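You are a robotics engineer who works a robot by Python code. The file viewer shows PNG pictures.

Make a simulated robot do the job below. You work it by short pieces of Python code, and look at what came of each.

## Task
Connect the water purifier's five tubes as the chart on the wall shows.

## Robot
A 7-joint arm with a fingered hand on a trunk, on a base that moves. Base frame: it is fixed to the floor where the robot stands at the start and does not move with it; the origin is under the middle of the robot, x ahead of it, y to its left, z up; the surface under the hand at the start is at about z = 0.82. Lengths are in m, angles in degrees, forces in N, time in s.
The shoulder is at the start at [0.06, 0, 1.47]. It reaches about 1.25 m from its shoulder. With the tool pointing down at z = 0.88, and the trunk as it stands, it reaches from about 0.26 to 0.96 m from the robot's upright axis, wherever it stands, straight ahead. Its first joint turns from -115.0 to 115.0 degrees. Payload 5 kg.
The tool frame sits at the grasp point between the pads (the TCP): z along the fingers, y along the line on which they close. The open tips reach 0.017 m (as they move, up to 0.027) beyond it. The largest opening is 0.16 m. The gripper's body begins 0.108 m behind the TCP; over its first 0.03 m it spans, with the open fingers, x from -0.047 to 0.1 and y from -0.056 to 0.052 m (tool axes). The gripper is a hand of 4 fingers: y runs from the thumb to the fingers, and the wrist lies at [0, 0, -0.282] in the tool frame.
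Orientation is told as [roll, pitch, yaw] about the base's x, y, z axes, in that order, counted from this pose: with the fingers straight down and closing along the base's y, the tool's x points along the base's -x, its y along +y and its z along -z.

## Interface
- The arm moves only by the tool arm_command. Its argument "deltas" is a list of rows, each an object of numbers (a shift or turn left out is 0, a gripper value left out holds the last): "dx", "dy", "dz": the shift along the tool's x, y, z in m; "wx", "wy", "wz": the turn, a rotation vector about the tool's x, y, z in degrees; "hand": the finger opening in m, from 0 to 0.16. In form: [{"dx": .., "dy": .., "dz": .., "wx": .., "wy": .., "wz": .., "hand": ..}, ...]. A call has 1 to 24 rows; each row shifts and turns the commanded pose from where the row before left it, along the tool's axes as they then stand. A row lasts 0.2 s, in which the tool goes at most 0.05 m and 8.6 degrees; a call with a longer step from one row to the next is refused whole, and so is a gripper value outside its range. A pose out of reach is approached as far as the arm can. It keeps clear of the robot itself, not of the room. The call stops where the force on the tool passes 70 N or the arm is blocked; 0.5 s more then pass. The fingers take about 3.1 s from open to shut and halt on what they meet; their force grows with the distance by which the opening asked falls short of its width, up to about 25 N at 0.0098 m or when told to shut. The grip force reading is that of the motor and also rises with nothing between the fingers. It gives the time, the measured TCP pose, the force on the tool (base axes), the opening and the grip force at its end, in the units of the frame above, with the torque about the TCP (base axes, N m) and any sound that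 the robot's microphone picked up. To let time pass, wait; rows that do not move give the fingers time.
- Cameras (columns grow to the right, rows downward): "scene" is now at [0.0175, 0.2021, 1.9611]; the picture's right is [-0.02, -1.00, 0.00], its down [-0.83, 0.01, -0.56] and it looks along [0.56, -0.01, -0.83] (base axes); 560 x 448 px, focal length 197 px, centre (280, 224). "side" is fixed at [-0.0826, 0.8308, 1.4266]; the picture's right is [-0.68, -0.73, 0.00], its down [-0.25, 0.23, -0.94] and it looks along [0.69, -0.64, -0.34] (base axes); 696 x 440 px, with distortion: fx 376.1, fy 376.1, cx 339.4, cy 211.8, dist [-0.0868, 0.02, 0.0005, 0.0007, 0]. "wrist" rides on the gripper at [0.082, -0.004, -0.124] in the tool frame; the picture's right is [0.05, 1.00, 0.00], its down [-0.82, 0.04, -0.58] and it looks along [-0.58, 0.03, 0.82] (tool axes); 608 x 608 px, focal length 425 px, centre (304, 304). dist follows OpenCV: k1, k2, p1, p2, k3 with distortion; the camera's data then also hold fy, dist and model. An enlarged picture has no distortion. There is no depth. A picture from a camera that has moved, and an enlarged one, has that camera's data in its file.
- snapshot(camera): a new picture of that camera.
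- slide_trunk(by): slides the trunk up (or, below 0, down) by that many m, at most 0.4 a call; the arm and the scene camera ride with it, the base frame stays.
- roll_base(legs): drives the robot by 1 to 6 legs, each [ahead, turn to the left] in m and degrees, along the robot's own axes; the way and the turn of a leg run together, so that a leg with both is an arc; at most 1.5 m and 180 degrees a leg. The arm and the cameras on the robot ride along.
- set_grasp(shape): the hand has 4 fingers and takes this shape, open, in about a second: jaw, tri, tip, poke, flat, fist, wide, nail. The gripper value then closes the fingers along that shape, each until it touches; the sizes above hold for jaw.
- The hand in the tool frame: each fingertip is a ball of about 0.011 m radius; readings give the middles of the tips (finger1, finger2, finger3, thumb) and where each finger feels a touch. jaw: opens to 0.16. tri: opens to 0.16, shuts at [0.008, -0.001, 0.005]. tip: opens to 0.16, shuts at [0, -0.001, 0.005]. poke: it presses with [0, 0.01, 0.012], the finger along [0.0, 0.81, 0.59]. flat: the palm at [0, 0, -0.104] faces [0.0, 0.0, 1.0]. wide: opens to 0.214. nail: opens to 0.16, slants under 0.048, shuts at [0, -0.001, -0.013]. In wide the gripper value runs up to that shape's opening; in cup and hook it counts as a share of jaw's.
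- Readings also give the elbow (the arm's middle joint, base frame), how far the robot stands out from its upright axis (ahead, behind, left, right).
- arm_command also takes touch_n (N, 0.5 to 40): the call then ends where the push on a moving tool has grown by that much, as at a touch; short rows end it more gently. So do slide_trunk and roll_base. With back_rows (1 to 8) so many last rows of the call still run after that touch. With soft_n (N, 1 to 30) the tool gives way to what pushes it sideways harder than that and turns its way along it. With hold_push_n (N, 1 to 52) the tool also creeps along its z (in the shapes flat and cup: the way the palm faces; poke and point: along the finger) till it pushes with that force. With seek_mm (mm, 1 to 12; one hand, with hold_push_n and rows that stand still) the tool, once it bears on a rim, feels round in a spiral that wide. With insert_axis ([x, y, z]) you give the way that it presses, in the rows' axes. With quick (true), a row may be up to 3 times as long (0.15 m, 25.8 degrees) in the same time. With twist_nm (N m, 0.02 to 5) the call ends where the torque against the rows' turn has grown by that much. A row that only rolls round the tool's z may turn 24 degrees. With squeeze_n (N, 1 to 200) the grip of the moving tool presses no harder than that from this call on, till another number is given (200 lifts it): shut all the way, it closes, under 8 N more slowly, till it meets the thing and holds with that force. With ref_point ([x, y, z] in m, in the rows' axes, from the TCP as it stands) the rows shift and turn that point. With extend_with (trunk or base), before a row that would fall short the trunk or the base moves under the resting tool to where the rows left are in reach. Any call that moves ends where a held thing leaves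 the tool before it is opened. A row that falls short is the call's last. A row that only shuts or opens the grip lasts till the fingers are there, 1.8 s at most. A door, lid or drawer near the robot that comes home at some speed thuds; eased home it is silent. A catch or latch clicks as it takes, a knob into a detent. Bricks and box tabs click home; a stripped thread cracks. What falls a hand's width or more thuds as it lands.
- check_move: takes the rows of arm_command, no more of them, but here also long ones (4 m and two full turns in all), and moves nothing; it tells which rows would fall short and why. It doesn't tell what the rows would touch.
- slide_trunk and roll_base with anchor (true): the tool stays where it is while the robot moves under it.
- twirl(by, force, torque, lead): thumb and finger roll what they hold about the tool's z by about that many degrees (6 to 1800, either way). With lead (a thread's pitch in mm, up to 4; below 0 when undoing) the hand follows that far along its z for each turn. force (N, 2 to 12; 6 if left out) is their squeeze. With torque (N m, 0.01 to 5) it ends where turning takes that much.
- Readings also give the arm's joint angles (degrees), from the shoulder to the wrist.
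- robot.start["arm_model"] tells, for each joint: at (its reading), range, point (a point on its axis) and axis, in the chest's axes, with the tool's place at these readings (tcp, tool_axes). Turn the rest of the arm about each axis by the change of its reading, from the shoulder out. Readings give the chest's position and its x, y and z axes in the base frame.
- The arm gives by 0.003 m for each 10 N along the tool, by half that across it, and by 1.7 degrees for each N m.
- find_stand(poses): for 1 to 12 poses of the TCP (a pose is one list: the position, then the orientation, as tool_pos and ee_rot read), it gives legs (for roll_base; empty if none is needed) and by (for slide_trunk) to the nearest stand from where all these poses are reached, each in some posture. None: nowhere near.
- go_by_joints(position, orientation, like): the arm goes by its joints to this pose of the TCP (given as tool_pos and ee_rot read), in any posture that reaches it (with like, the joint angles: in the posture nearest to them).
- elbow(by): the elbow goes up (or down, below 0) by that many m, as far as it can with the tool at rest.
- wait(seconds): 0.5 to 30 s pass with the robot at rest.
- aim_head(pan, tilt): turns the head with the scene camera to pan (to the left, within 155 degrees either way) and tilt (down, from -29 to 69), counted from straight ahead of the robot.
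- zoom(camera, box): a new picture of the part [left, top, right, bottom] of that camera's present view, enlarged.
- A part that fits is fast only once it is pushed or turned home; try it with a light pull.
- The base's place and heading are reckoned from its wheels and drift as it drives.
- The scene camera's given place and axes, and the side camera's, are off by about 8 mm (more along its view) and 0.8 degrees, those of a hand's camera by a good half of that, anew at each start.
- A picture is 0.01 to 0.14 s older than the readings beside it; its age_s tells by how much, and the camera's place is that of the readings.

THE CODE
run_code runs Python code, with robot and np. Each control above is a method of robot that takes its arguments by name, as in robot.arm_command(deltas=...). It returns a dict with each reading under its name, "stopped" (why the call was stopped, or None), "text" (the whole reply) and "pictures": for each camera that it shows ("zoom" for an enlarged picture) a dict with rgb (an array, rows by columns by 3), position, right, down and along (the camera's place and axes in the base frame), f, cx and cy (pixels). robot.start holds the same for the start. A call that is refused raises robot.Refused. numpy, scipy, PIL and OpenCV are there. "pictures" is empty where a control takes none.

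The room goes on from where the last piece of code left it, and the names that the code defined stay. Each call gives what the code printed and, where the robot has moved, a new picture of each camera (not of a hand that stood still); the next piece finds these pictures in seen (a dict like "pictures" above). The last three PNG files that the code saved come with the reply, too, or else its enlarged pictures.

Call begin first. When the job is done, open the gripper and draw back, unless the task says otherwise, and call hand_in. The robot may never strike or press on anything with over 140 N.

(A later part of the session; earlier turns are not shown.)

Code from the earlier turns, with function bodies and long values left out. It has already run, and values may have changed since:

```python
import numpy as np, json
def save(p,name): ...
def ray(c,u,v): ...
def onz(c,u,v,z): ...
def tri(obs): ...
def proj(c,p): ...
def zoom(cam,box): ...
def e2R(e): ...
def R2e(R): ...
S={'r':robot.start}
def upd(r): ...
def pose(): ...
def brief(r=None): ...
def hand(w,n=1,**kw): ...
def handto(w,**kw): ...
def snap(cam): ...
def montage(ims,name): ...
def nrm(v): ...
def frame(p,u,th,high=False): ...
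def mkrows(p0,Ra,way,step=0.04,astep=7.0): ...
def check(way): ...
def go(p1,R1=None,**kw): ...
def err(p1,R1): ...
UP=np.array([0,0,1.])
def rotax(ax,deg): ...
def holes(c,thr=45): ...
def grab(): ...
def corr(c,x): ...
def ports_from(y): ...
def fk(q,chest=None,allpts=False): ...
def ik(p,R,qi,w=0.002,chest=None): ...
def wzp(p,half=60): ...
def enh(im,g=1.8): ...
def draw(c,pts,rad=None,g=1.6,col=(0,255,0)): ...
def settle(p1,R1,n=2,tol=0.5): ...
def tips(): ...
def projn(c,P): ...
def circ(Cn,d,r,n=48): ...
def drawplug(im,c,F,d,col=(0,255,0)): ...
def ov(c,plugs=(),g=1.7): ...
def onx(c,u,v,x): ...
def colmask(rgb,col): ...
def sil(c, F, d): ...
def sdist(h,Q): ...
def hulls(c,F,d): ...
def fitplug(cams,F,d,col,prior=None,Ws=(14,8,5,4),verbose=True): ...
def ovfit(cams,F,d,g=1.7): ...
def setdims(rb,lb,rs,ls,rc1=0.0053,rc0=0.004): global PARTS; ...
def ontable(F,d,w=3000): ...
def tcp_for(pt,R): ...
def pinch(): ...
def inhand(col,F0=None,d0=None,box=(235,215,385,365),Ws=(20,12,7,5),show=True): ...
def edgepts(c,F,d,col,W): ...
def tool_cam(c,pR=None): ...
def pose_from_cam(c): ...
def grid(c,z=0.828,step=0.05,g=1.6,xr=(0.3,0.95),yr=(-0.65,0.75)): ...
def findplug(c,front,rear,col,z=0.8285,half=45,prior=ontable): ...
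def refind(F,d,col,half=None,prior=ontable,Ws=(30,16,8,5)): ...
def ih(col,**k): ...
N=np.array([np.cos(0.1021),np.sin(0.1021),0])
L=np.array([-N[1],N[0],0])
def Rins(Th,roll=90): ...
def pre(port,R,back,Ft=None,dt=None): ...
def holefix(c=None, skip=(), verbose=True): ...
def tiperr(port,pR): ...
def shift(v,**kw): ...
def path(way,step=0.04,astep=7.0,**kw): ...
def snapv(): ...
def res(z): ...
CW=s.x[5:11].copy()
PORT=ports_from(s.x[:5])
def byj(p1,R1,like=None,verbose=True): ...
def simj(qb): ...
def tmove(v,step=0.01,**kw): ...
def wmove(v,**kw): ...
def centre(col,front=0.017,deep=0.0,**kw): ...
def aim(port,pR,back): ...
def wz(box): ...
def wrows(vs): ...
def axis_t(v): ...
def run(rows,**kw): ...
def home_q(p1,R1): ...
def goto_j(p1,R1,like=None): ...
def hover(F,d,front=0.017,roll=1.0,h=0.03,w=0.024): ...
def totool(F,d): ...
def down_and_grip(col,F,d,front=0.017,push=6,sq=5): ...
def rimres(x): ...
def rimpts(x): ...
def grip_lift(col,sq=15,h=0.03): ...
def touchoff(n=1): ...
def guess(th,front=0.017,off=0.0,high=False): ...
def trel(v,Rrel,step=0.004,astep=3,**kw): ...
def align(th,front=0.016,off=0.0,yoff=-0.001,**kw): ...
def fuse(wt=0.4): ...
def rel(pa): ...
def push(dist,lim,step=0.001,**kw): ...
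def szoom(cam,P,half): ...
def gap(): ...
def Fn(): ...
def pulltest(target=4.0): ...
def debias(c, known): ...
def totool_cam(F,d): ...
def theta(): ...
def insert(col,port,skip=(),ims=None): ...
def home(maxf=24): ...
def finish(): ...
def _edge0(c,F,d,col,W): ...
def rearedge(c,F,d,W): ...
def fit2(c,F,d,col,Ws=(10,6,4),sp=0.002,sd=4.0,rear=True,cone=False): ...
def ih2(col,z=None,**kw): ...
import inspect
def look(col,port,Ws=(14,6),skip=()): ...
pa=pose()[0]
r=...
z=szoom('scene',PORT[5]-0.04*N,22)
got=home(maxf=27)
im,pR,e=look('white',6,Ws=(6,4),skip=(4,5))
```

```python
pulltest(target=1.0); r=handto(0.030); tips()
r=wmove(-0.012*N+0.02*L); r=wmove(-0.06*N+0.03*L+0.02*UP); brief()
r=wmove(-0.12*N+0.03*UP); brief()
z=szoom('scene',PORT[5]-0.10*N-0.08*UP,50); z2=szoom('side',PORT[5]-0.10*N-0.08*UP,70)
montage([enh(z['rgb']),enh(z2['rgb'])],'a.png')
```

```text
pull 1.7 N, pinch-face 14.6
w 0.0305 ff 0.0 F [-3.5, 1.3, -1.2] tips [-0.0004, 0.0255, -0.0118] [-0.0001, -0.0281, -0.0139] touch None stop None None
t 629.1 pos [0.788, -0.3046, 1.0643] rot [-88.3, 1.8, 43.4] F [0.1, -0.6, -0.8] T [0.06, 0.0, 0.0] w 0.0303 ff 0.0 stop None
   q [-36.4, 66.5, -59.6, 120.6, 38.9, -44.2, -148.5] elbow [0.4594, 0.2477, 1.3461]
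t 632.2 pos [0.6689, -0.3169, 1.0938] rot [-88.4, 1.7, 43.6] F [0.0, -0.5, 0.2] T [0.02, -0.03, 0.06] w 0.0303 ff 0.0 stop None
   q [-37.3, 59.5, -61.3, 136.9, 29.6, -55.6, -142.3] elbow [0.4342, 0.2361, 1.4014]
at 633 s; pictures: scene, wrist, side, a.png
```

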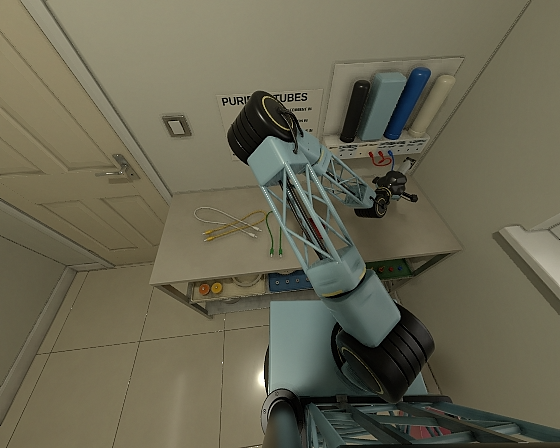

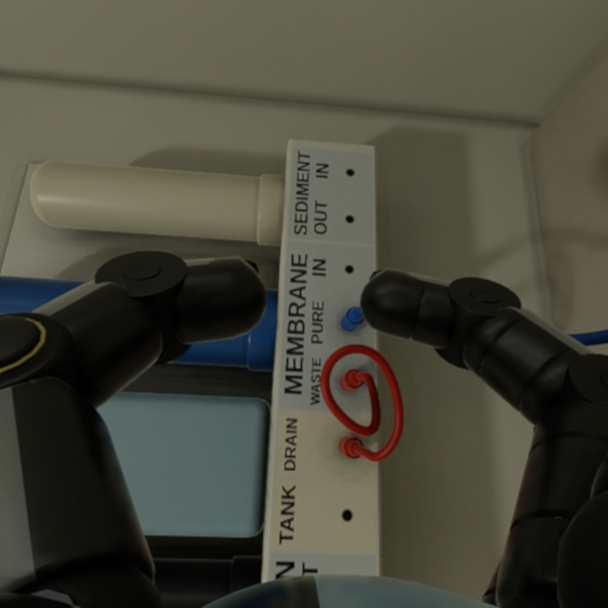

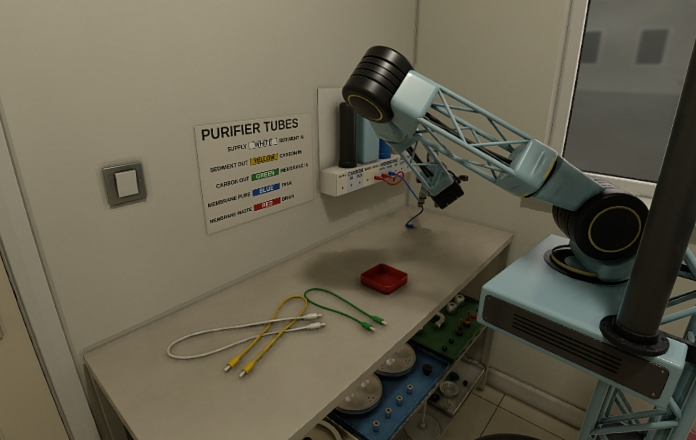

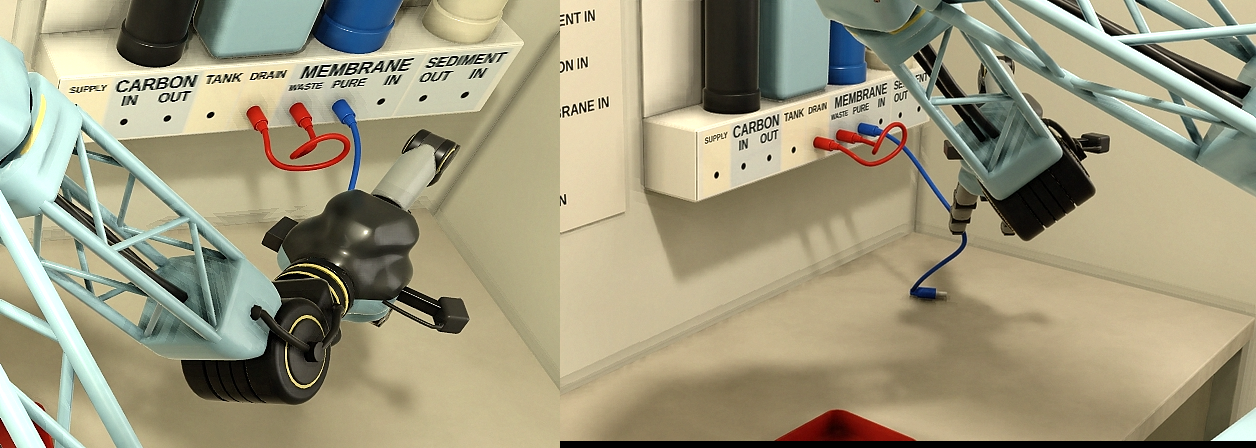

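```python
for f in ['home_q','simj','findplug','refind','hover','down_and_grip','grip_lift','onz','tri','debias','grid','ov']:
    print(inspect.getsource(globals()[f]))
print(onz(z2,(925-560,293),0.828), onz(z2,(947-560,295),0.828))
```

```text
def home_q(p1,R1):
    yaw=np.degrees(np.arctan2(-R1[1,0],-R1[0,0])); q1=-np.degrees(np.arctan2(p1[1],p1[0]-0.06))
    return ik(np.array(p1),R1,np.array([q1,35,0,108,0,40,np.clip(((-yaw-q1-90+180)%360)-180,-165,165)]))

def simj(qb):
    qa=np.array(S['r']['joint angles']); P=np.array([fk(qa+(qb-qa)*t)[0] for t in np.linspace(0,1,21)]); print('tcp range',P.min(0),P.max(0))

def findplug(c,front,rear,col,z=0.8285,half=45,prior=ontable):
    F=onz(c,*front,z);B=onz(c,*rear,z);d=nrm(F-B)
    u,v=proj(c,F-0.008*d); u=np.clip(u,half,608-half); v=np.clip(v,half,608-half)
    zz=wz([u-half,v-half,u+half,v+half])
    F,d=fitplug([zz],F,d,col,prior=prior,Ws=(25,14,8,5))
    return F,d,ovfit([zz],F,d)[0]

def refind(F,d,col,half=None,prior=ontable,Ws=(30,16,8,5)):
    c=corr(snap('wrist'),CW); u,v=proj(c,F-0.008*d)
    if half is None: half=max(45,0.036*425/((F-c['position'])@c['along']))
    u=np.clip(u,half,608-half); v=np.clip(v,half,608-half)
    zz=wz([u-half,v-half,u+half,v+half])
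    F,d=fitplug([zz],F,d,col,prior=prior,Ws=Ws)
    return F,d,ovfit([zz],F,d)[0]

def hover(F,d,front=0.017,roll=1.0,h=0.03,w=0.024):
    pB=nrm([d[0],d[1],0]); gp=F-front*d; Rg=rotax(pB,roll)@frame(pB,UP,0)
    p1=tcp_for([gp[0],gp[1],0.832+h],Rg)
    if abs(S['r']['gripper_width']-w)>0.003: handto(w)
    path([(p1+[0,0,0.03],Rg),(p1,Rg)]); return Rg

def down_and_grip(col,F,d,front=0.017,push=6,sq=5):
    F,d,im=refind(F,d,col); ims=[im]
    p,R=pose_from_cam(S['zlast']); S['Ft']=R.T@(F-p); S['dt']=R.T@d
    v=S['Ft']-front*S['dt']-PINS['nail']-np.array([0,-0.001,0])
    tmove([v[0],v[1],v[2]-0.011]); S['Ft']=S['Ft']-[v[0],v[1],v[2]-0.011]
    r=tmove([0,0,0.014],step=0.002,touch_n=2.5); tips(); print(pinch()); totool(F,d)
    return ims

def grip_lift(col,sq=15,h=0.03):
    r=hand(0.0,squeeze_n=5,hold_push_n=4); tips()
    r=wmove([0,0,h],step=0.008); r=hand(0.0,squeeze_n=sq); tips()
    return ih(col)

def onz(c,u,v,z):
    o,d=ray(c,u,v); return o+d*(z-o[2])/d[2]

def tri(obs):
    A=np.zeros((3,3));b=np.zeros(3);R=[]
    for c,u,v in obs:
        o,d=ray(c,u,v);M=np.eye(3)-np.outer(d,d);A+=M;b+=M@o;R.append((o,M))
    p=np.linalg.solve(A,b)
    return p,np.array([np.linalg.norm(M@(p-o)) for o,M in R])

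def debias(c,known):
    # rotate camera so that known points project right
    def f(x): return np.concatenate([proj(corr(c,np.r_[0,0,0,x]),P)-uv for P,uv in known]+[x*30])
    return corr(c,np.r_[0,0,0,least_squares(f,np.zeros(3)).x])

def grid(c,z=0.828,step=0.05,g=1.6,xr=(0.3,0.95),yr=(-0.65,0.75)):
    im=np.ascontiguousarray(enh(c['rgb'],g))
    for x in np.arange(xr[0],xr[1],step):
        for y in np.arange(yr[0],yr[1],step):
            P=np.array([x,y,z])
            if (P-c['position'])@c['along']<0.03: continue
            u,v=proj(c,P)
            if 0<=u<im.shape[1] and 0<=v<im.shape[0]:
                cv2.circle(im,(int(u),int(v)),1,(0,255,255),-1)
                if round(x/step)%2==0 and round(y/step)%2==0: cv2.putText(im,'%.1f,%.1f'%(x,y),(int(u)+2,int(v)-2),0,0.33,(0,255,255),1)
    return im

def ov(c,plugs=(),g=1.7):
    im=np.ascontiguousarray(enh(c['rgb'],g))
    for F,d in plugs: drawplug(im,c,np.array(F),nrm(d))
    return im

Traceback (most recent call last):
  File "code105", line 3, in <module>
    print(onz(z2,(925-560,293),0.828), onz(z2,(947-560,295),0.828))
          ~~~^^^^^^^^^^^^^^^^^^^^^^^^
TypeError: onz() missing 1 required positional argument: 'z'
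at 633 s; pictures: none, as the robot has not moved
```

```python
print(onz(z2,915-560,293,0.828), onz(z2,947-560,295,0.828))
Rv=rotax(UP,10)@frame(N,UP,10)
p1=np.array([0.64,-0.27,1.06])
r=goto_j(p1,Rv); brief()
c=corr(snap('wrist'),CW); z=szoom('side',[0.72,-0.33,0.87],40); z3=szoom('scene',[0.72,-0.33,0.87],35)
montage([grid(c),enh(z['rgb']),enh(z3['rgb'])],'a.png')
```

```text
[ 0.8096 -0.3919  0.828 ] [ 0.7753 -0.4181  0.828 ]
q [  31.   22.    4.  109.    8.   42. -139.] 0.0
tcp range [ 0.64   -0.3538  0.8831] [ 0.6677 -0.27    1.0933]
t 640.2 pos [0.6396, -0.2701, 1.0588] rot [-0.1, -10.0, 16.1] F [-0.5, -0.4, -0.3] T [-0.04, -0.02, 0.01] w 0.0302 ff 0.0 stop None
   q [31.9, 22.5, 4.7, 109.3, 7.7, 41.2, -139.2] elbow [0.2574, -0.1186, 1.6131]
t 640.2 pos [0.6396, -0.2701, 1.0588] rot [-0.1, -10.0, 16.1] F [-0.5, -0.4, -0.3] T [-0.04, -0.02, 0.01] w 0.0302 ff 0.0 stop None
   q [31.9, 22.5, 4.7, 109.3, 7.7, 41.2, -139.2] elbow [0.2574, -0.1186, 1.6131]
at 640 s; pictures: scene, wrist, side, a.png
```

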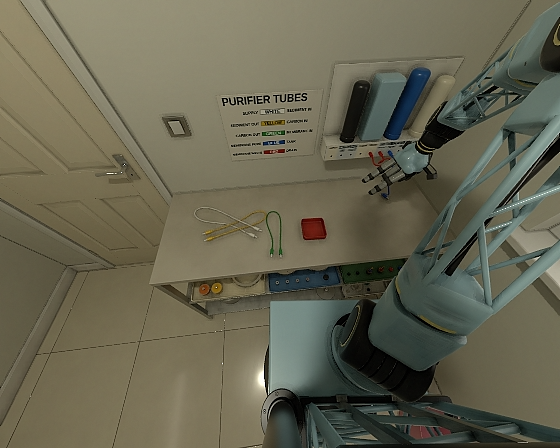

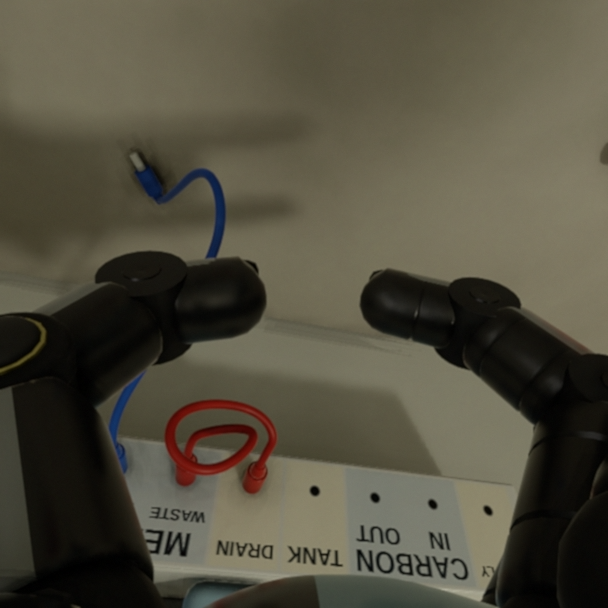

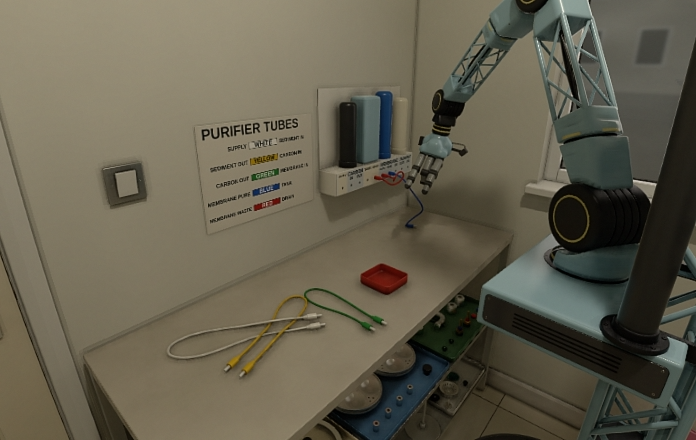

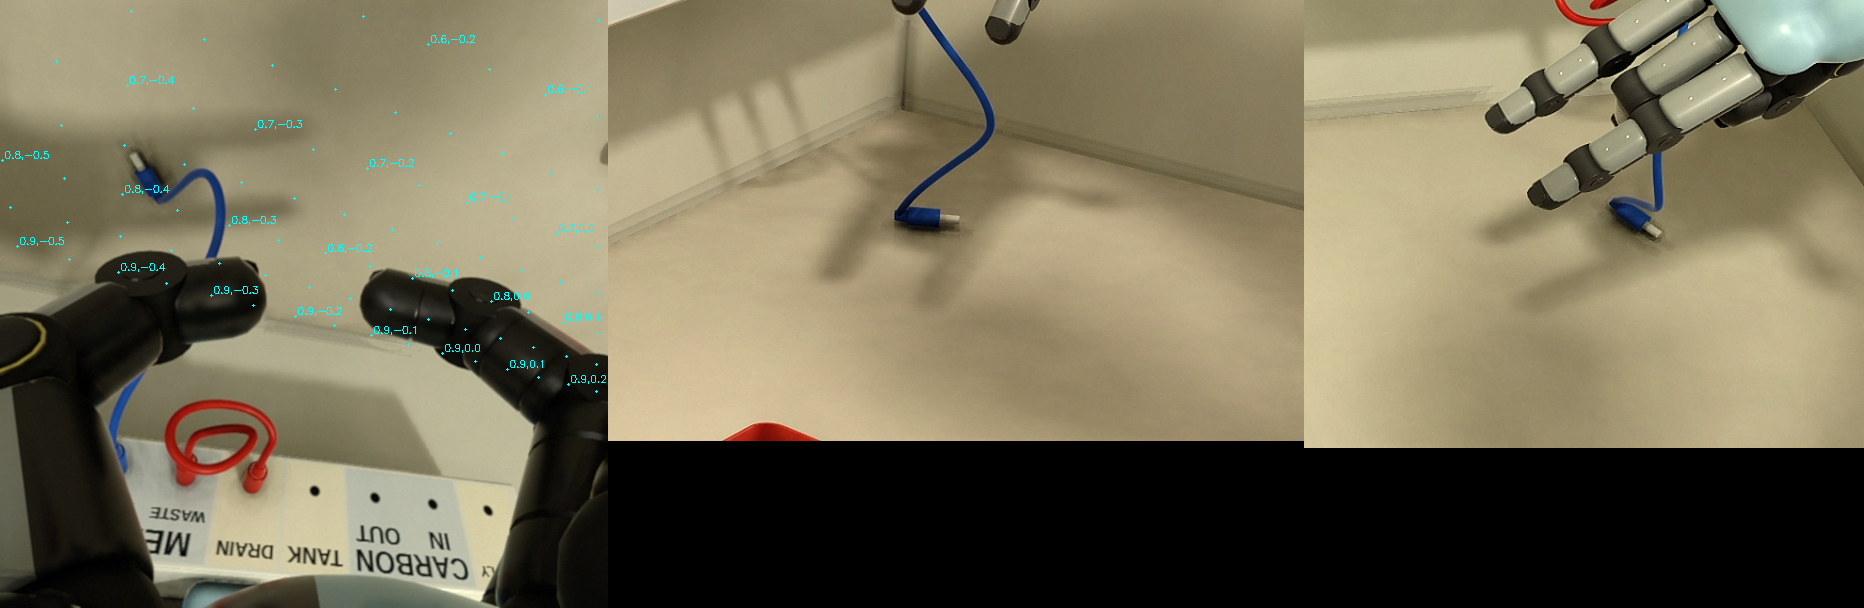

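```python
F,d,im=findplug(c,(143,170),(156,195),'blue'); print(F,d,(PORT[0]-F)@N)
zs=z
# debias side zoom on plug
zs2=debias(zs,[(F,(940-608,220)),(F+0.0147*d,(960-608,221))])
from scipy.spatial import cKDTree
wp=np.array([(160,201),(170,195),(180,185),(190,177),(200,173),(210,176),(217,188),(220,205),(219,225),(215,245),(211,258)])
sp=np.array([(900,213),(915,193),(940,174),(965,156),(984,139),(990,122),(984,102),(968,77),(948,50),(925,15)])-[608,0]
def dens(P,n=20): return np.concatenate([np.linspace(P[i],P[i+1],n) for i in range(len(P)-1)])
for q in wp:
    best=min(((tri([(c,*q),(zs2,*s)])) for s in dens(sp,10)),key=lambda t:t[1].sum()); P=best[0]
    print(q,P.round(3),best[1].sum().round(4),'gap %.3f'%((PORT[0]-P)@N),'L6 %.3f'%((P-PORT[6])@L))
montage([im],'a.png')
```

```text
fit [ 0.7672 -0.3843  0.8292] [-0.8415 -0.5358  0.0692] n [91] med 0.12
[ 0.7672 -0.3843  0.8292] [-0.8415 -0.5358  0.0692] 0.10531235858336332
[160 201] [ 0.773 -0.361  0.858] 0.0001 gap 0.097 L6 -0.016
[170 195] [ 0.749 -0.351  0.879] 0.0001 gap 0.120 L6 -0.003
[180 185] [ 0.722 -0.341  0.904] 0.0002 gap 0.146 L6 0.009
[190 177] [ 0.699 -0.333  0.927] 0.0003 gap 0.168 L6 0.020
[200 173] [ 0.694 -0.326  0.929] 0.0024 gap 0.172 L6 0.026
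[210 176] [ 0.691 -0.32   0.932] 0.0003 gap 0.175 L6 0.033
[217 188] [ 0.714 -0.316  0.906] 0.0 gap 0.152 L6 0.035
[220 205] [ 0.687 -0.31   0.963] 0.001 gap 0.178 L6 0.043
[219 225] [ 0.694 -0.307  0.973] 0.001 gap 0.170 L6 0.045
[215 245] [ 0.702 -0.307  0.981] 0.0009 gap 0.163 L6 0.045
[211 258] [ 0.708 -0.307  0.985] 0.0005 gap 0.157 L6 0.044
at 640 s; pictures: a.png
```

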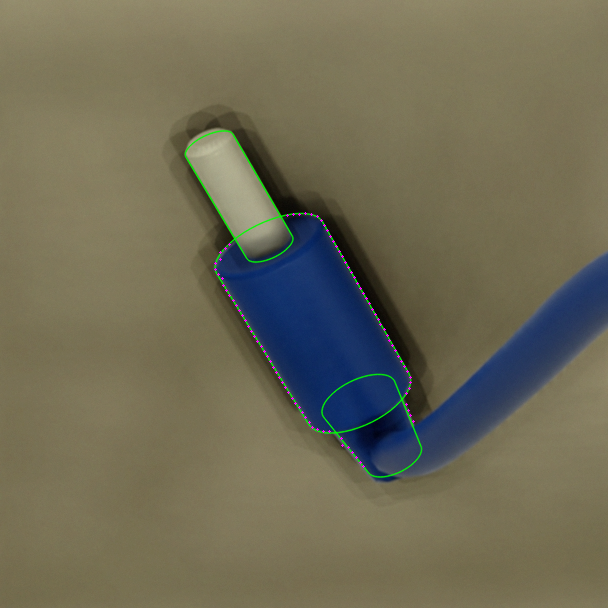

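```python
c1=c
pd=rotax(UP,-10)@np.array([1.,0,0]); Rg=frame(pd,UP,33)
p1=tcp_for([0.64,-0.305,0.98],Rg)
r=go(p1,Rg); brief()
c2=corr(snap('wrist'),CW); z=szoom('side',[0.74,-0.34,0.93],55); z3=szoom('scene',[0.74,-0.34,0.93],40)
montage([enh(c2['rgb']),enh(z['rgb']),enh(z3['rgb'])],'a.png')
```

```text
t 641.8 pos [0.6454, -0.3033, 0.9698] rot [0.0, -32.8, -10.5] F [0.6, 0.1, -0.6] T [0.01, 0.04, 0.02] w 0.0302 ff 0.0 stop None
   q [58.4, 29.9, 30.7, 125.6, 31.7, -2.8, -146.9] elbow [0.2247, -0.2288, 1.5812]
at 642 s; pictures: scene, wrist, side, a.png
```

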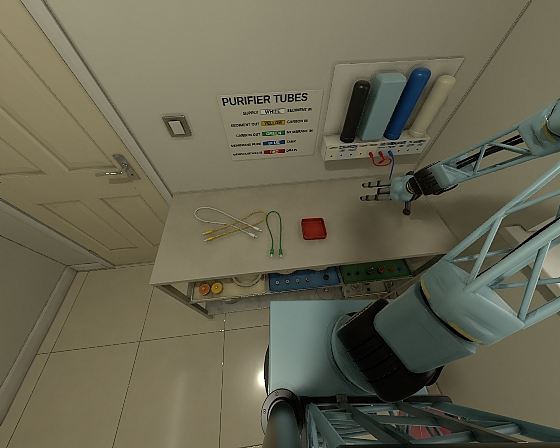

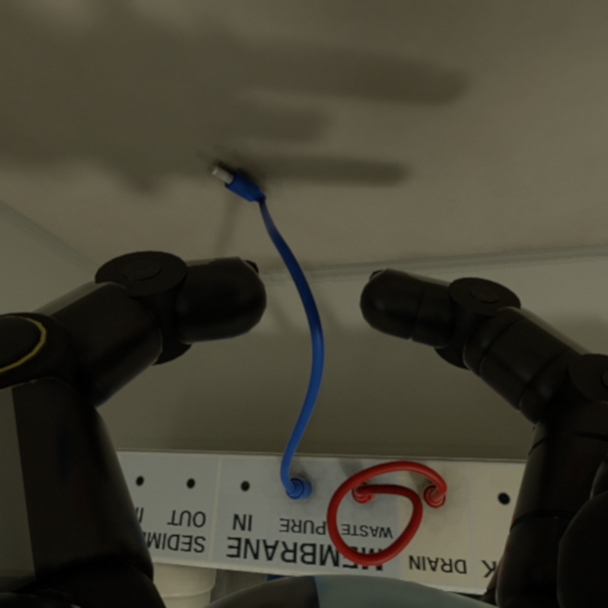

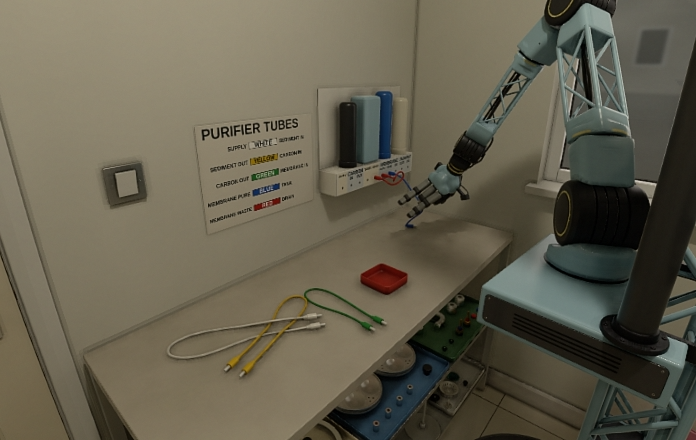

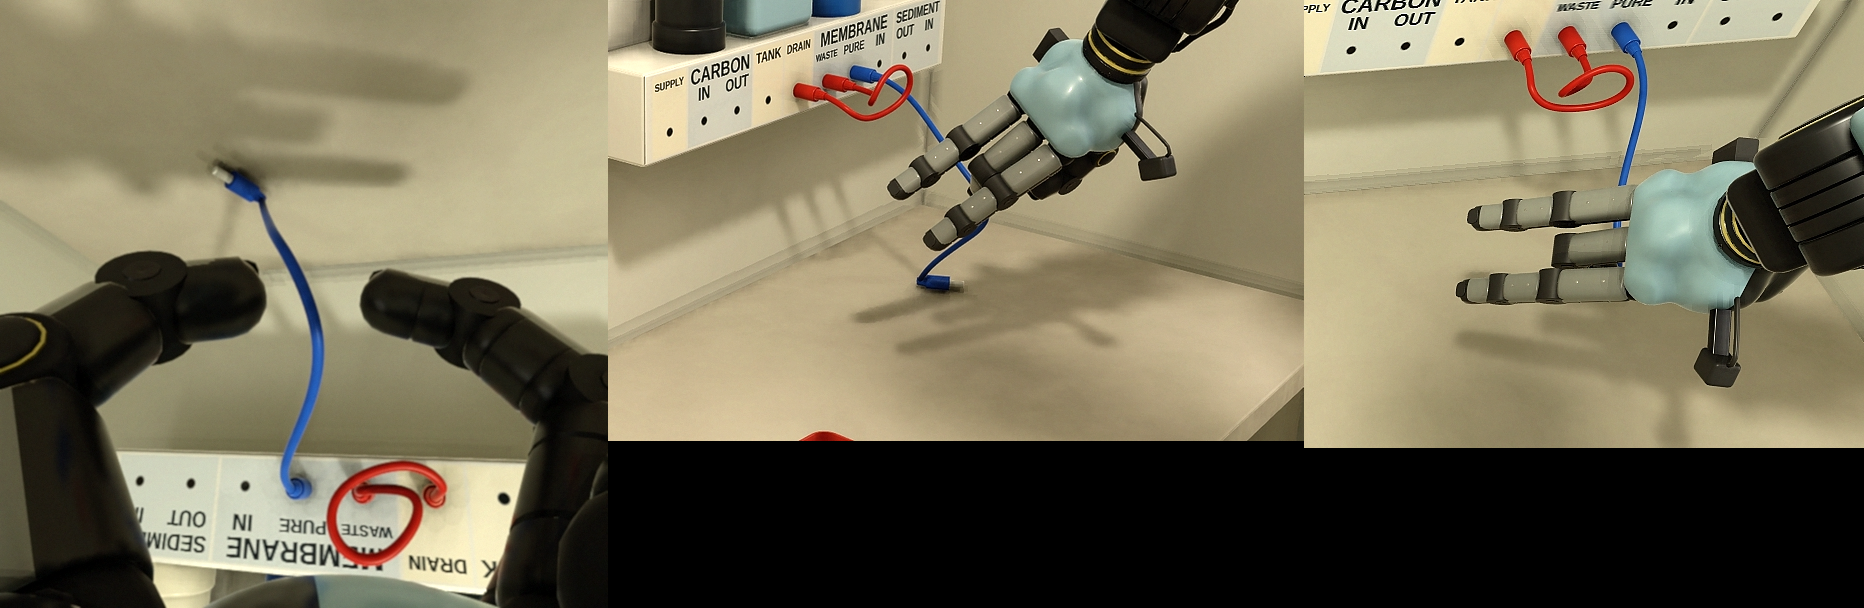

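```python
wp2=np.array([(262,203),(268,222),(282,248),(296,273),(308,300),(316,330),(318,355),(314,385),(305,412),(294,440),(286,465)])
sp2=np.array([(900,213),(915,193),(940,174),(965,156),(984,139),(990,122),(984,102),(968,77),(948,50),(925,15),(900,-20),(880,-40)])-[608,0]
T=[]
for q in wp2:
    best=min(((tri([(c2,*q),(zs2,*s)])) for s in dens(sp2,12)),key=lambda t:t[1].sum()); P=best[0]; T.append(P)
    print(q,P.round(3),best[1].sum().round(4),'gap %.3f'%((PORT[0]-P)@N),'L6 %.3f'%((P-PORT[6])@L))
T=np.array(T); print(np.linalg.norm(np.diff(T,axis=0),axis=1).cumsum())
print(robot.start['arm_model'])
```

```text
[262 203] [ 0.791 -0.365  0.834] 0.0002 gap 0.080 L6 -0.022
[268 222] [ 0.748 -0.347  0.879] 0.0001 gap 0.120 L6 -0.000
[282 248] [ 0.694 -0.325  0.93 ] 0.0001 gap 0.172 L6 0.028
[296 273] [ 0.684 -0.315  0.949] 0.0002 gap 0.181 L6 0.038
[308 300] [ 0.686 -0.31   0.962] 0.0004 gap 0.179 L6 0.044
[316 330] [ 0.694 -0.307  0.973] 0.0006 gap 0.171 L6 0.046
[318 355] [ 0.702 -0.306  0.982] 0.0005 gap 0.162 L6 0.045
[314 385] [ 0.72  -0.31   0.993] 0.0002 gap 0.145 L6 0.040
[305 412] [ 0.738 -0.317  1.003] 0.0002 gap 0.127 L6 0.031
[294 440] [ 0.761 -0.326  1.016] 0.0004 gap 0.106 L6 0.020
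[286 465] [ 0.788 -0.334  1.029] 0.0001 gap 0.080 L6 0.009
[0.0648 0.1425 0.1654 0.1797 0.194  0.2062 0.2271 0.2494 0.2768 0.308 ]
{'at': [-11.84, 13.23, 12.37, 104.71, -3.16, 62.39, -64.64], 'range': [[-112.0, 112.0], [-18.0, 155.0], [-147.0, 147.0], [2.0, 147.0], [-164.0, 164.0], [-115.0, 115.0], [-172.0, 172.0]], 'point': [[0.0599, -0.0002, -0.0999], [0.0599, -0.0002, 0.0001], [0.0935, 0.0068, 0.1459], [0.21, 0.0406, 0.4764], [0.3472, 0.103, 0.4463], [0.5981, 0.222, 0.3011], [0.5981, 0.222, 0.2311]], 'axis': [[0.0001, 0.0002, -1.0], [-0.2052, 0.9787, 0.0001], [0.224, 0.0468, 0.9735], [-0.4046, 0.9132, 0.0492], [0.8007, 0.3797, -0.4633], [-0.4284, 0.9036, 0.0003], [0.0001, 0.0003, -1.0]], 'slides': [False, False, False, False, False, False, False], 'tcp': [0.5981, 0.2221, 0.0194], 'tool_axes': [[-1.0, -0.0001, -0.0001], [-0.0001, 1.0, 0.0003], [0.0001, 0.0003, -1.0]]}
at 642 s; pictures: none, as the robot has not moved
```

```python
print(S['r']['fingertips'])
pS=rotax(UP,-100)@np.array([1.,0,0])
Rs=rotax(L,-4)@frame(pS,UP,-8)
print(Rs, Rs[:,2])
way=[(tcp_for([0.62,-0.33,1.0],frame(pd,UP,10)),frame(pd,UP,10)),(tcp_for([0.64,-0.45,0.95],Rs),Rs),(tcp_for([0.76,-0.45,0.88],Rs),Rs)]
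check(way)
```

```text
[[0.0298, 0.1253, -0.0149], [0.0001, 0.0247, -0.0117], [-0.0307, 0.1233, -0.0133], [-0.0001, -0.0281, -0.0139]]
[[ 0.1616  0.9825  0.0928]
 [ 0.9742 -0.1739  0.1441]
 [ 0.1577  0.0671 -0.9852]] [ 0.0928  0.1441 -0.9852]
every row is in reach
fingertips at the last pose, as now bent (base frame): [[0.891, -0.443, 0.896], [0.788, -0.455, 0.881], [0.88, -0.501, 0.885], [0.736, -0.447, 0.88]]
at 642 s; pictures: scene, wrist, side
```

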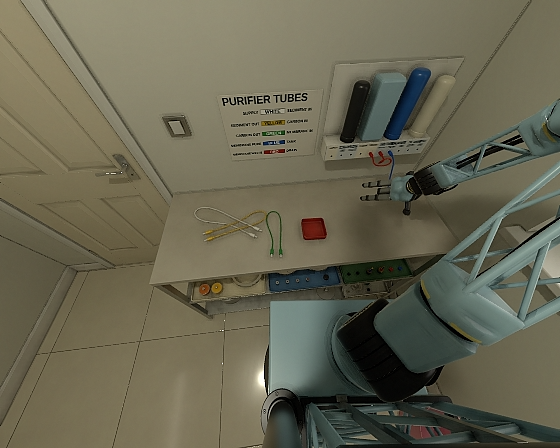

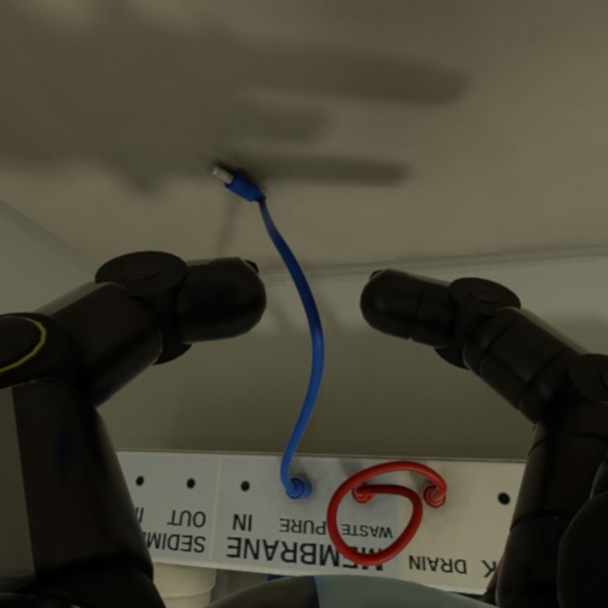

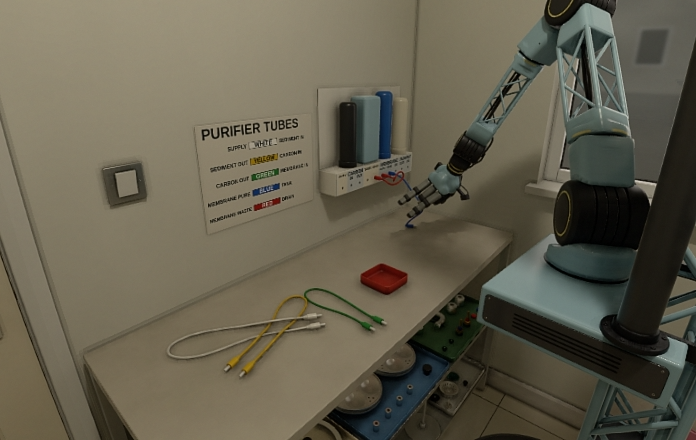

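```python
R0=frame(pd,UP,5); R1=frame(pS,UP,0)
r=path([(tcp_for([0.60,-0.33,0.98],R0),R0),(tcp_for([0.60,-0.455,0.95],R0),R0)]); brief()
r=path([(tcp_for([0.61,-0.455,0.92],R1),R1)]); brief()
r=handto(0.04)
r=path([(tcp_for([0.72,-0.45,0.87],Rs),Rs),(tcp_for([0.775,-0.43,0.865],Rs),Rs)],step=0.02,touch_n=5); brief(); print(S['r']['fingertips'])
z=szoom('side',[0.79,-0.40,1.0],70); z3=szoom('scene',[0.79,-0.40,1.0],50)
montage([enh(z['rgb']),enh(z3['rgb'])],'a.png')
```

```text
t 644.5 pos [0.6231, -0.4617, 0.9528] rot [-4.4, 0.2, -0.6] F [-0.5, -0.9, 0.7] T [0.05, -0.01, 0.03] w 0.0302 ff 0.1 stop None
   q [31.2, 40.5, -9.7, 93.7, 4.0, 43.9, -130.6] elbow [0.3594, -0.19, 1.5165]
t 647.6 pos [0.6071, -0.4579, 0.9071] rot [-6.0, -0.1, -90.5] F [-0.7, -0.3, 0.5] T [0.02, -0.03, -0.02] w 0.0302 ff 0.0 stop None
   q [17.5, 49.4, -31.5, 90.8, 25.0, 52.0, -56.4] elbow [0.439, -0.1431, 1.4622]
t 657.6 pos [0.7717, -0.3974, 0.8586] rot [4.0, 15.2, -90.2] F [1.0, 0.3, 0.4] T [-0.01, -0.01, 0.0] w 0.0374 ff 0.0 stop None
   q [23.9, 60.6, -19.1, 69.7, 36.0, 62.2, -53.8] elbow [0.4705, -0.1976, 1.3769]
[[0.0298, 0.1253, -0.0149], [-0.0002, 0.0298, -0.0124], [-0.0307, 0.1233, -0.0133], [-0.0001, -0.0325, -0.0144]]
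at 658 s; pictures: scene, wrist, side, a.png
```

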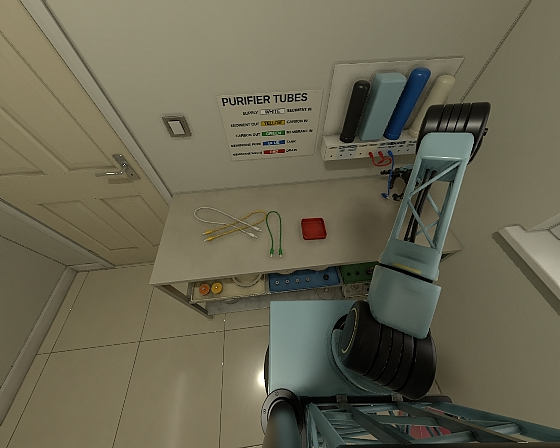

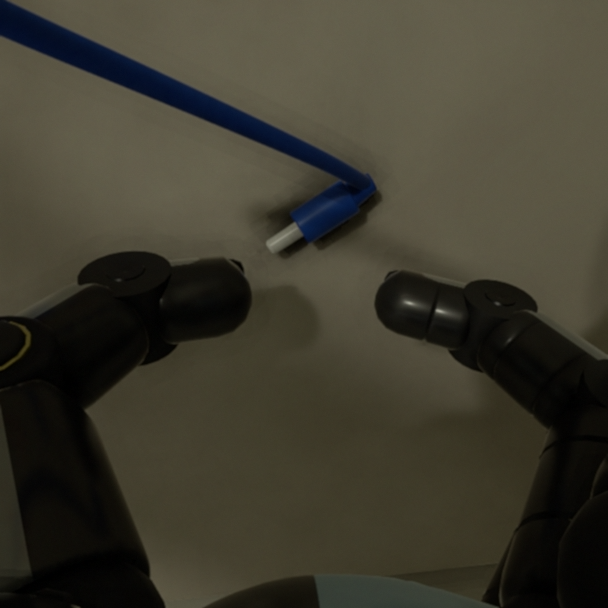

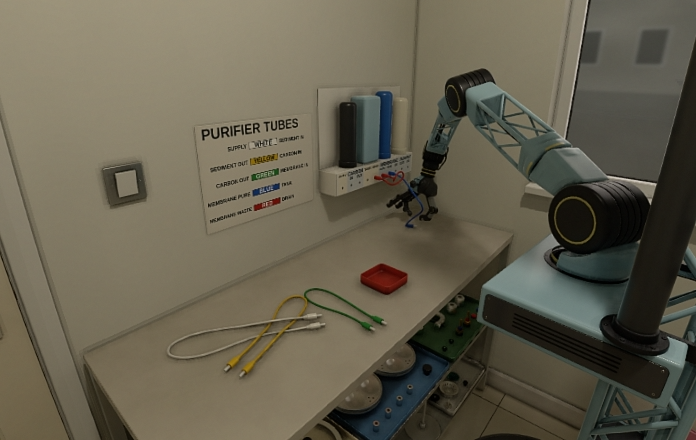

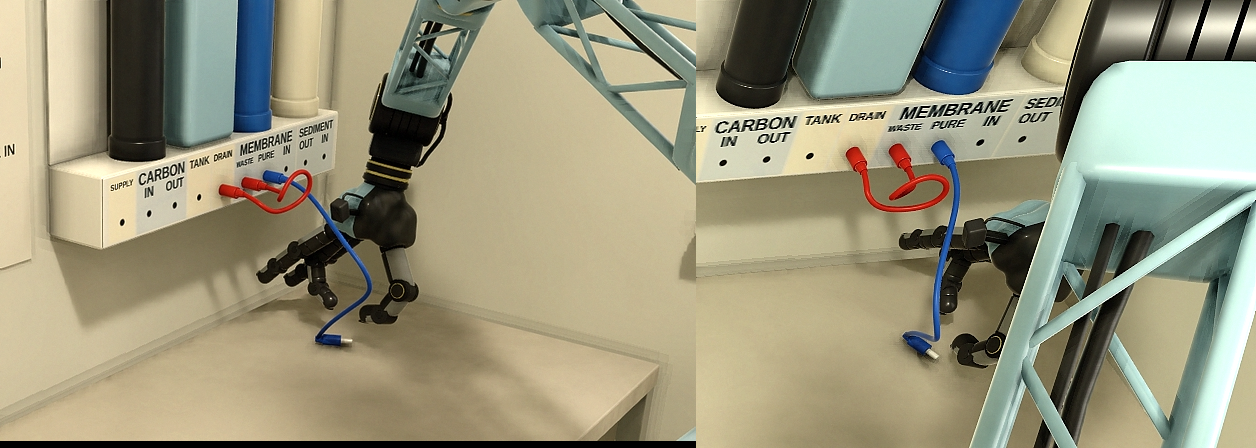

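```python
import types, dis, builtins
used={}
def names(co):
    s={i.argval for i in dis.get_instructions(co) if i.opname=='LOAD_GLOBAL'}
    for k in co.co_consts:
        if isinstance(k,types.CodeType): s|=names(k)
    return s
for n,f_ in list(globals().items()):
    if isinstance(f_,types.FunctionType) and f_.__code__.co_filename.startswith('code'):
        for g_ in names(f_.__code__):
            if g_ in globals() and not callable(globals()[g_]) and not isinstance(globals()[g_],types.ModuleType): used.setdefault(g_,[]).append(n)
print(used)
```

```text
{'robot': ['zoom', 'hand', 'snap', 'check', 'path', 'grab', 'snapv', 'byj', 'tmove', 'run', 'touchoff'], 'R0': ['e2R', 'R2e'], 'S': ['upd', 'pose', 'brief', 'fk', 'wz', 'tcp_for', 'tips', 'fitplug', 'ovfit', 'pinch', 'inhand', '_edge0', 'pre', 'tiperr', 'simj', 'centre', 'aim', 'look', 'hover', 'totool', 'down_and_grip', 'touchoff', 'guess', 'align', 'fuse', 'Fn', 'totool_cam', 'theta', 'insert', 'fit2', 'ih2'], 'views': ['grab'], 'ok': ['res'], 'oi': ['res'], 'VV': ['res'], 'nv': ['res'], 'ouv': ['res'], 'AM': ['fk'], 'q0': ['fk'], 'TA': ['fk'], 'AX': ['fk'], 'PT': ['fk'], 'QR': ['ik'], 'CW': ['wzp', 'refind', 'holefix', 'look', '_wz'], 'PINS': ['tcp_for', 'pinch', 'inhand', 'centre', 'down_and_grip', 'touchoff', 'guess', 'align', 'fuse', 'ih2'], 'PARTS': ['drawplug', 'sil', 'hulls', 'rearedge', 'fit2', 'ih2'], 'CTc': ['tool_cam', 'pose_from_cam', 'aim', 'fuse'], 'TZ': ['ontable'], 'st': ['un'], 'UP': ['un', 'Rins', 'hover', 'rel', 'insert'], 'dims': ['un'], 'BOX': ['ih', 'ih2'], 'N': ['Rins', 'pre', 'tiperr', 'look', 'rel', 'push', 'gap', 'Fn', 'pulltest', 'insert'], 'PORT': ['pre', 'holefix', 'tiperr', 'aim', 'look', 'gap'], 'L': ['tiperr', 'rel', 'push'], 'cA': ['rimres'], 'cB': ['rimres'], 'rimB': ['rimres'],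 'rimA': ['rimres']}
at 658 s; pictures: none, as the robot has not moved
```

```python
R0=np.diag([-1.,1,-1])
c=corr(snap('wrist'),CW); print(pose_from_cam(c)); print(pose())
F,d,im=findplug(c,(302,226),(348,196),'blue',half=75); print(F,d,np.degrees(np.arctan2(d[1],d[0])))
def wtips():
    p,R=pose(); return np.array([p+R@np.array(t) for t in S['r']['fingertips']])
print(wtips())
montage([im],'a.png')
```

```text
(array([ 0.7711, -0.397 ,  0.8586]), array([[ 0.0055,  0.9976,  0.0685],
       [ 0.965 , -0.0232,  0.2612],
       [ 0.2622,  0.0647, -0.9629]]))
(array([ 0.7717, -0.3974,  0.8586]), array([[ 0.0034,  0.9975,  0.0707],
       [ 0.965 , -0.0218,  0.2613],
       [ 0.2622,  0.0673, -0.9627]]))
fit [ 0.7672 -0.3842  0.828 ] [-0.8248 -0.5654 -0.0028] n [122] med 0.15
[ 0.7672 -0.3842  0.828 ] [-0.8248 -0.5654 -0.0028] -145.56926855460233
[[ 0.8957 -0.3753  0.8892]
 [ 0.8005 -0.4015  0.8725]
 [ 0.8936 -0.4332  0.8717]
 [ 0.7383 -0.4006  0.8702]]
at 658 s; pictures: a.png
```

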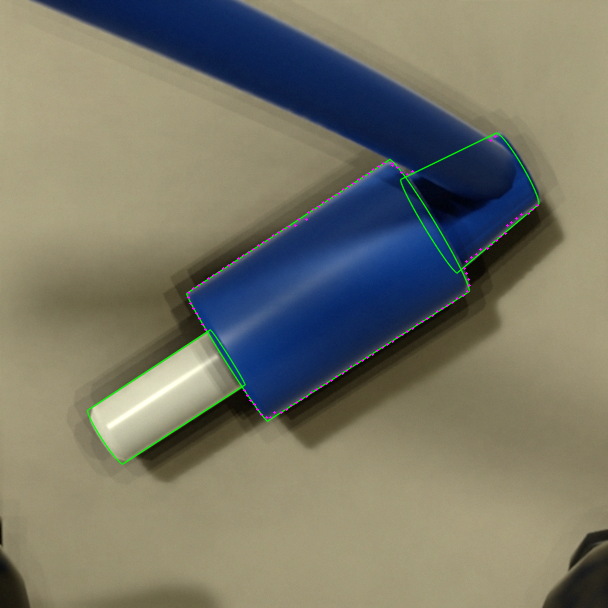

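```python
def dirv(a): return np.array([np.cos(np.radians(a)),np.sin(np.radians(a)),0])
piv=F-0.033*d; print(piv)
Rs=rotax(L,-4)@frame(dirv(-95),UP,-8); tht=np.array(S['r']['fingertips'][3])
def thumb_at(a,z,rad=0.046):
    P=piv+rad*dirv(a); P[2]=z; return P-Rs@tht
r=path([(thumb_at(-178,0.862),Rs),(thumb_at(-178,0.842),Rs)],step=0.012,astep=4); brief()
r=wmove([0,0,-0.012],step=0.002,touch_n=2.5); tips(); zt_=wtips()[3][2]; print(wtips())
ims=[enh(snap('wrist')['rgb'])]
r=path([(thumb_at(a,zt_+0.0015),Rs) for a in (-178,-165,-152,-140,-130,-120)],step=0.004,touch_n=5); tips(); print(wtips())
ims.append(enh(snap('wrist')['rgb'])); montage(ims,'a.png')
```

```text
[ 0.7944 -0.3655  0.8281]
t 659.1 pos [0.7808, -0.3677, 0.8286] rot [4.1, 8.7, -94.5] F [-0.5, 0.3, -0.5] T [0.0, 0.01, 0.0] w 0.0374 ff 0.0 stop None
   q [18.1, 59.8, -20.9, 76.0, 36.0, 51.7, -48.3] elbow [0.4847, -0.1546, 1.3828]
STOPPED stopped in row 6: the force on the tool changed by as much as was asked; the commanded pos
w 0.0393 ff 0.0 F [0.6, -1.0, 1.5] tips [-0.0002, 0.0298, -0.0124] [-0.0001, -0.0331, -0.0145] touch [None, None, None, [-0.0063, -0.0337, -0.0018]] stop stopped in row 6: the force on the tool changed by as much as was asked; the commanded pose now lies on the row's line, as far along as the tool got None
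[[ 0.9072 -0.3523  0.8493]
 [ 0.8102 -0.373   0.8356]
 [ 0.9006 -0.4115  0.8385]
 [ 0.7475 -0.3676  0.8332]]
w 0.0396 ff 0.1 F [0.9, 0.1, -1.0] tips [-0.0002, 0.0298, -0.0124] [-0.0001, -0.0331, -0.0145] touch None stop None None
[[ 0.9296 -0.3895  0.8493]
 [ 0.8326 -0.4102  0.8355]
 [ 0.923  -0.4488  0.8384]
 [ 0.7699 -0.4049  0.8331]]
at 665 s; pictures: scene, wrist, side, a.png
```

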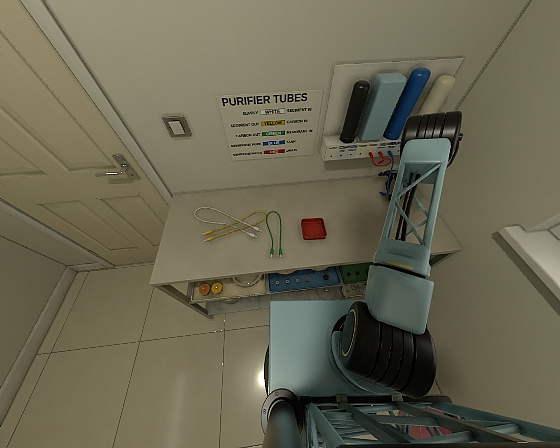

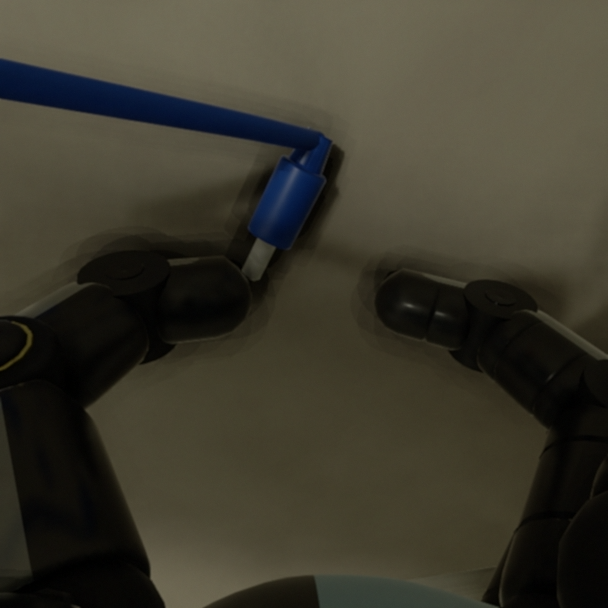

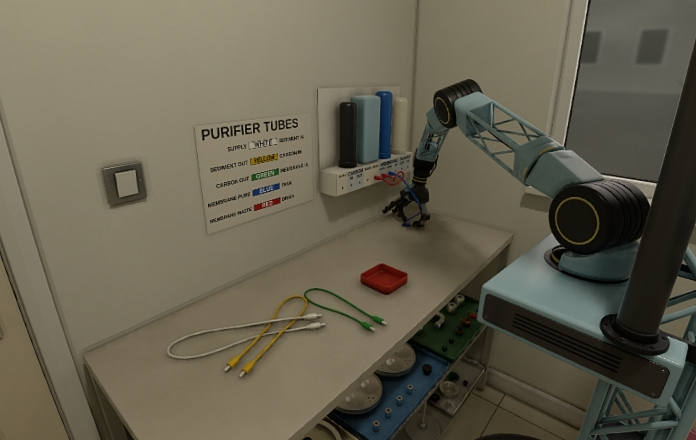

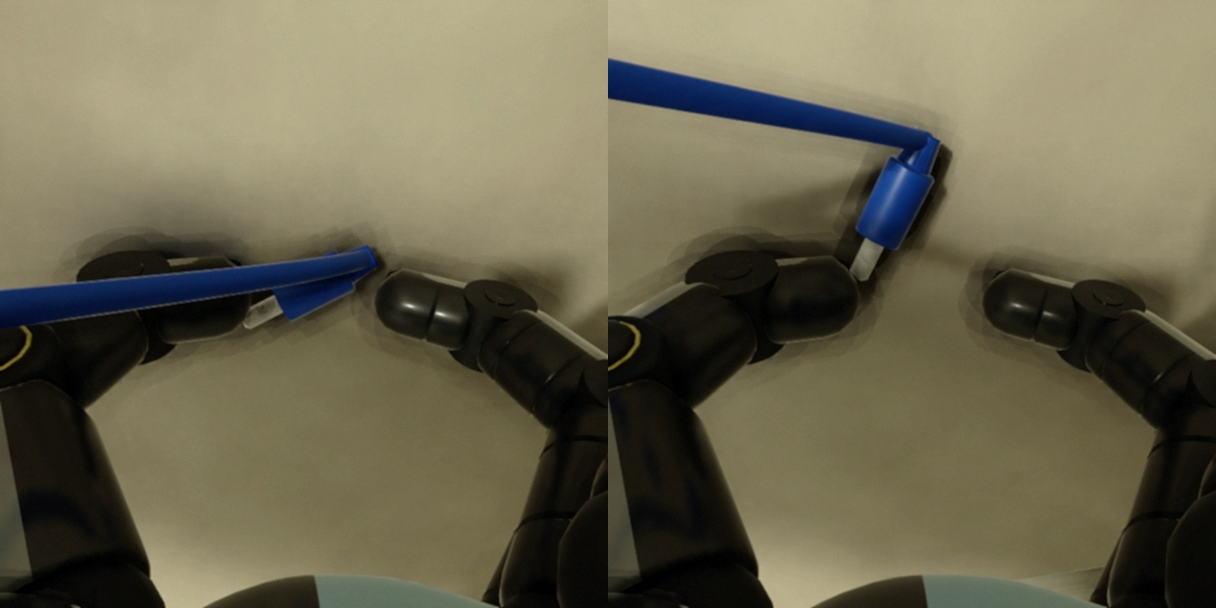

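```python
c=corr(snap('wrist'),CW)
F,d,im=findplug(c,(268,242),(303,168),'blue',half=95); print(F,d,np.degrees(np.arctan2(d[1],d[0])),(PORT[0]-F)@N,(F-PORT[6])@L)
brief()
z=szoom('side',[0.79,-0.40,1.0],70)
montage([im,enh(z['rgb'])],'a.png')
```

```text
fit [ 0.788  -0.3868  0.8286] [-0.5001 -0.8605  0.0968] n [130] med 0.43
[ 0.788  -0.3868  0.8286] [-0.5001 -0.8605  0.0968] -120.16226169337358 0.0848683913361932 -0.043340037457811724
t 664.8 pos [0.804, -0.4056, 0.8212] rot [4.1, 8.7, -94.5] F [0.9, 0.1, -1.0] T [0.0, 0.02, -0.03] w 0.0396 ff 0.1 stop None
   q [20.3, 64.6, -21.9, 66.7, 36.0, 56.2, -47.3] elbow [0.4924, -0.1753, 1.3452]
at 665 s; pictures: a.png
```

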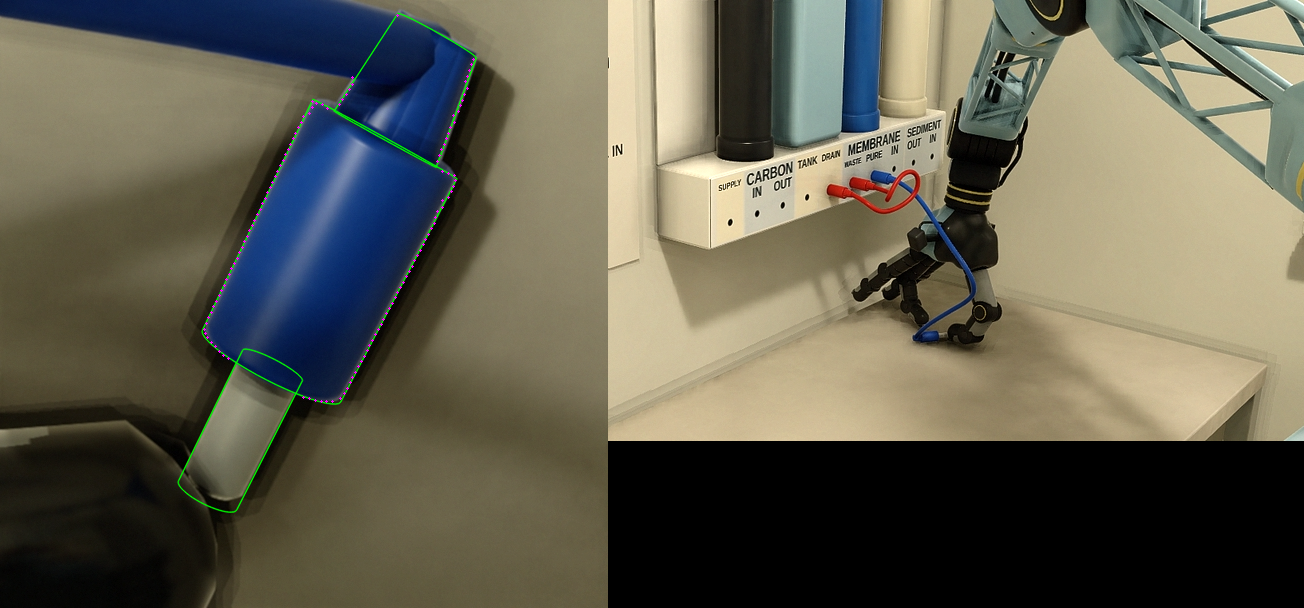

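```python
r=run(wrows([[-0.004,0.004,0.0005],[0,0.004,0]]+[[0.003,0,0]]*5+[[0.003,-0.001,0]]),touch_n=5); tips(); print(wtips())
r=run(wrows([[-0.005,0,0.004],[-0.005,0,0.008],[0,0,0.012]]))
F,d,im=refind(F+[0.012,-0.003,0],dirv(-100),'blue',Ws=(60,35,20,10,5)); print(np.degrees(np.arctan2(d[1],d[0])),(PORT[0]-F)@N,(F-PORT[6])@L)
montage([im],'a.png')
```

```text
w 0.0396 ff 0.0 F [0.2, 1.1, -0.4] tips [-0.0002, 0.0298, -0.0124] [-0.0001, -0.0331, -0.0145] touch None stop None None
[[ 0.9431 -0.3831  0.8493]
 [ 0.8461 -0.4038  0.8356]
 [ 0.9365 -0.4423  0.8385]
 [ 0.7834 -0.3984  0.8332]]
fit [ 0.7983 -0.3905  0.8291] [-0.2763 -0.961   0.0141] n [111] med 0.26
-106.04159898562607 0.07498388277999486 -0.04810066605710118
at 668 s; pictures: scene, wrist, side, a.png
```

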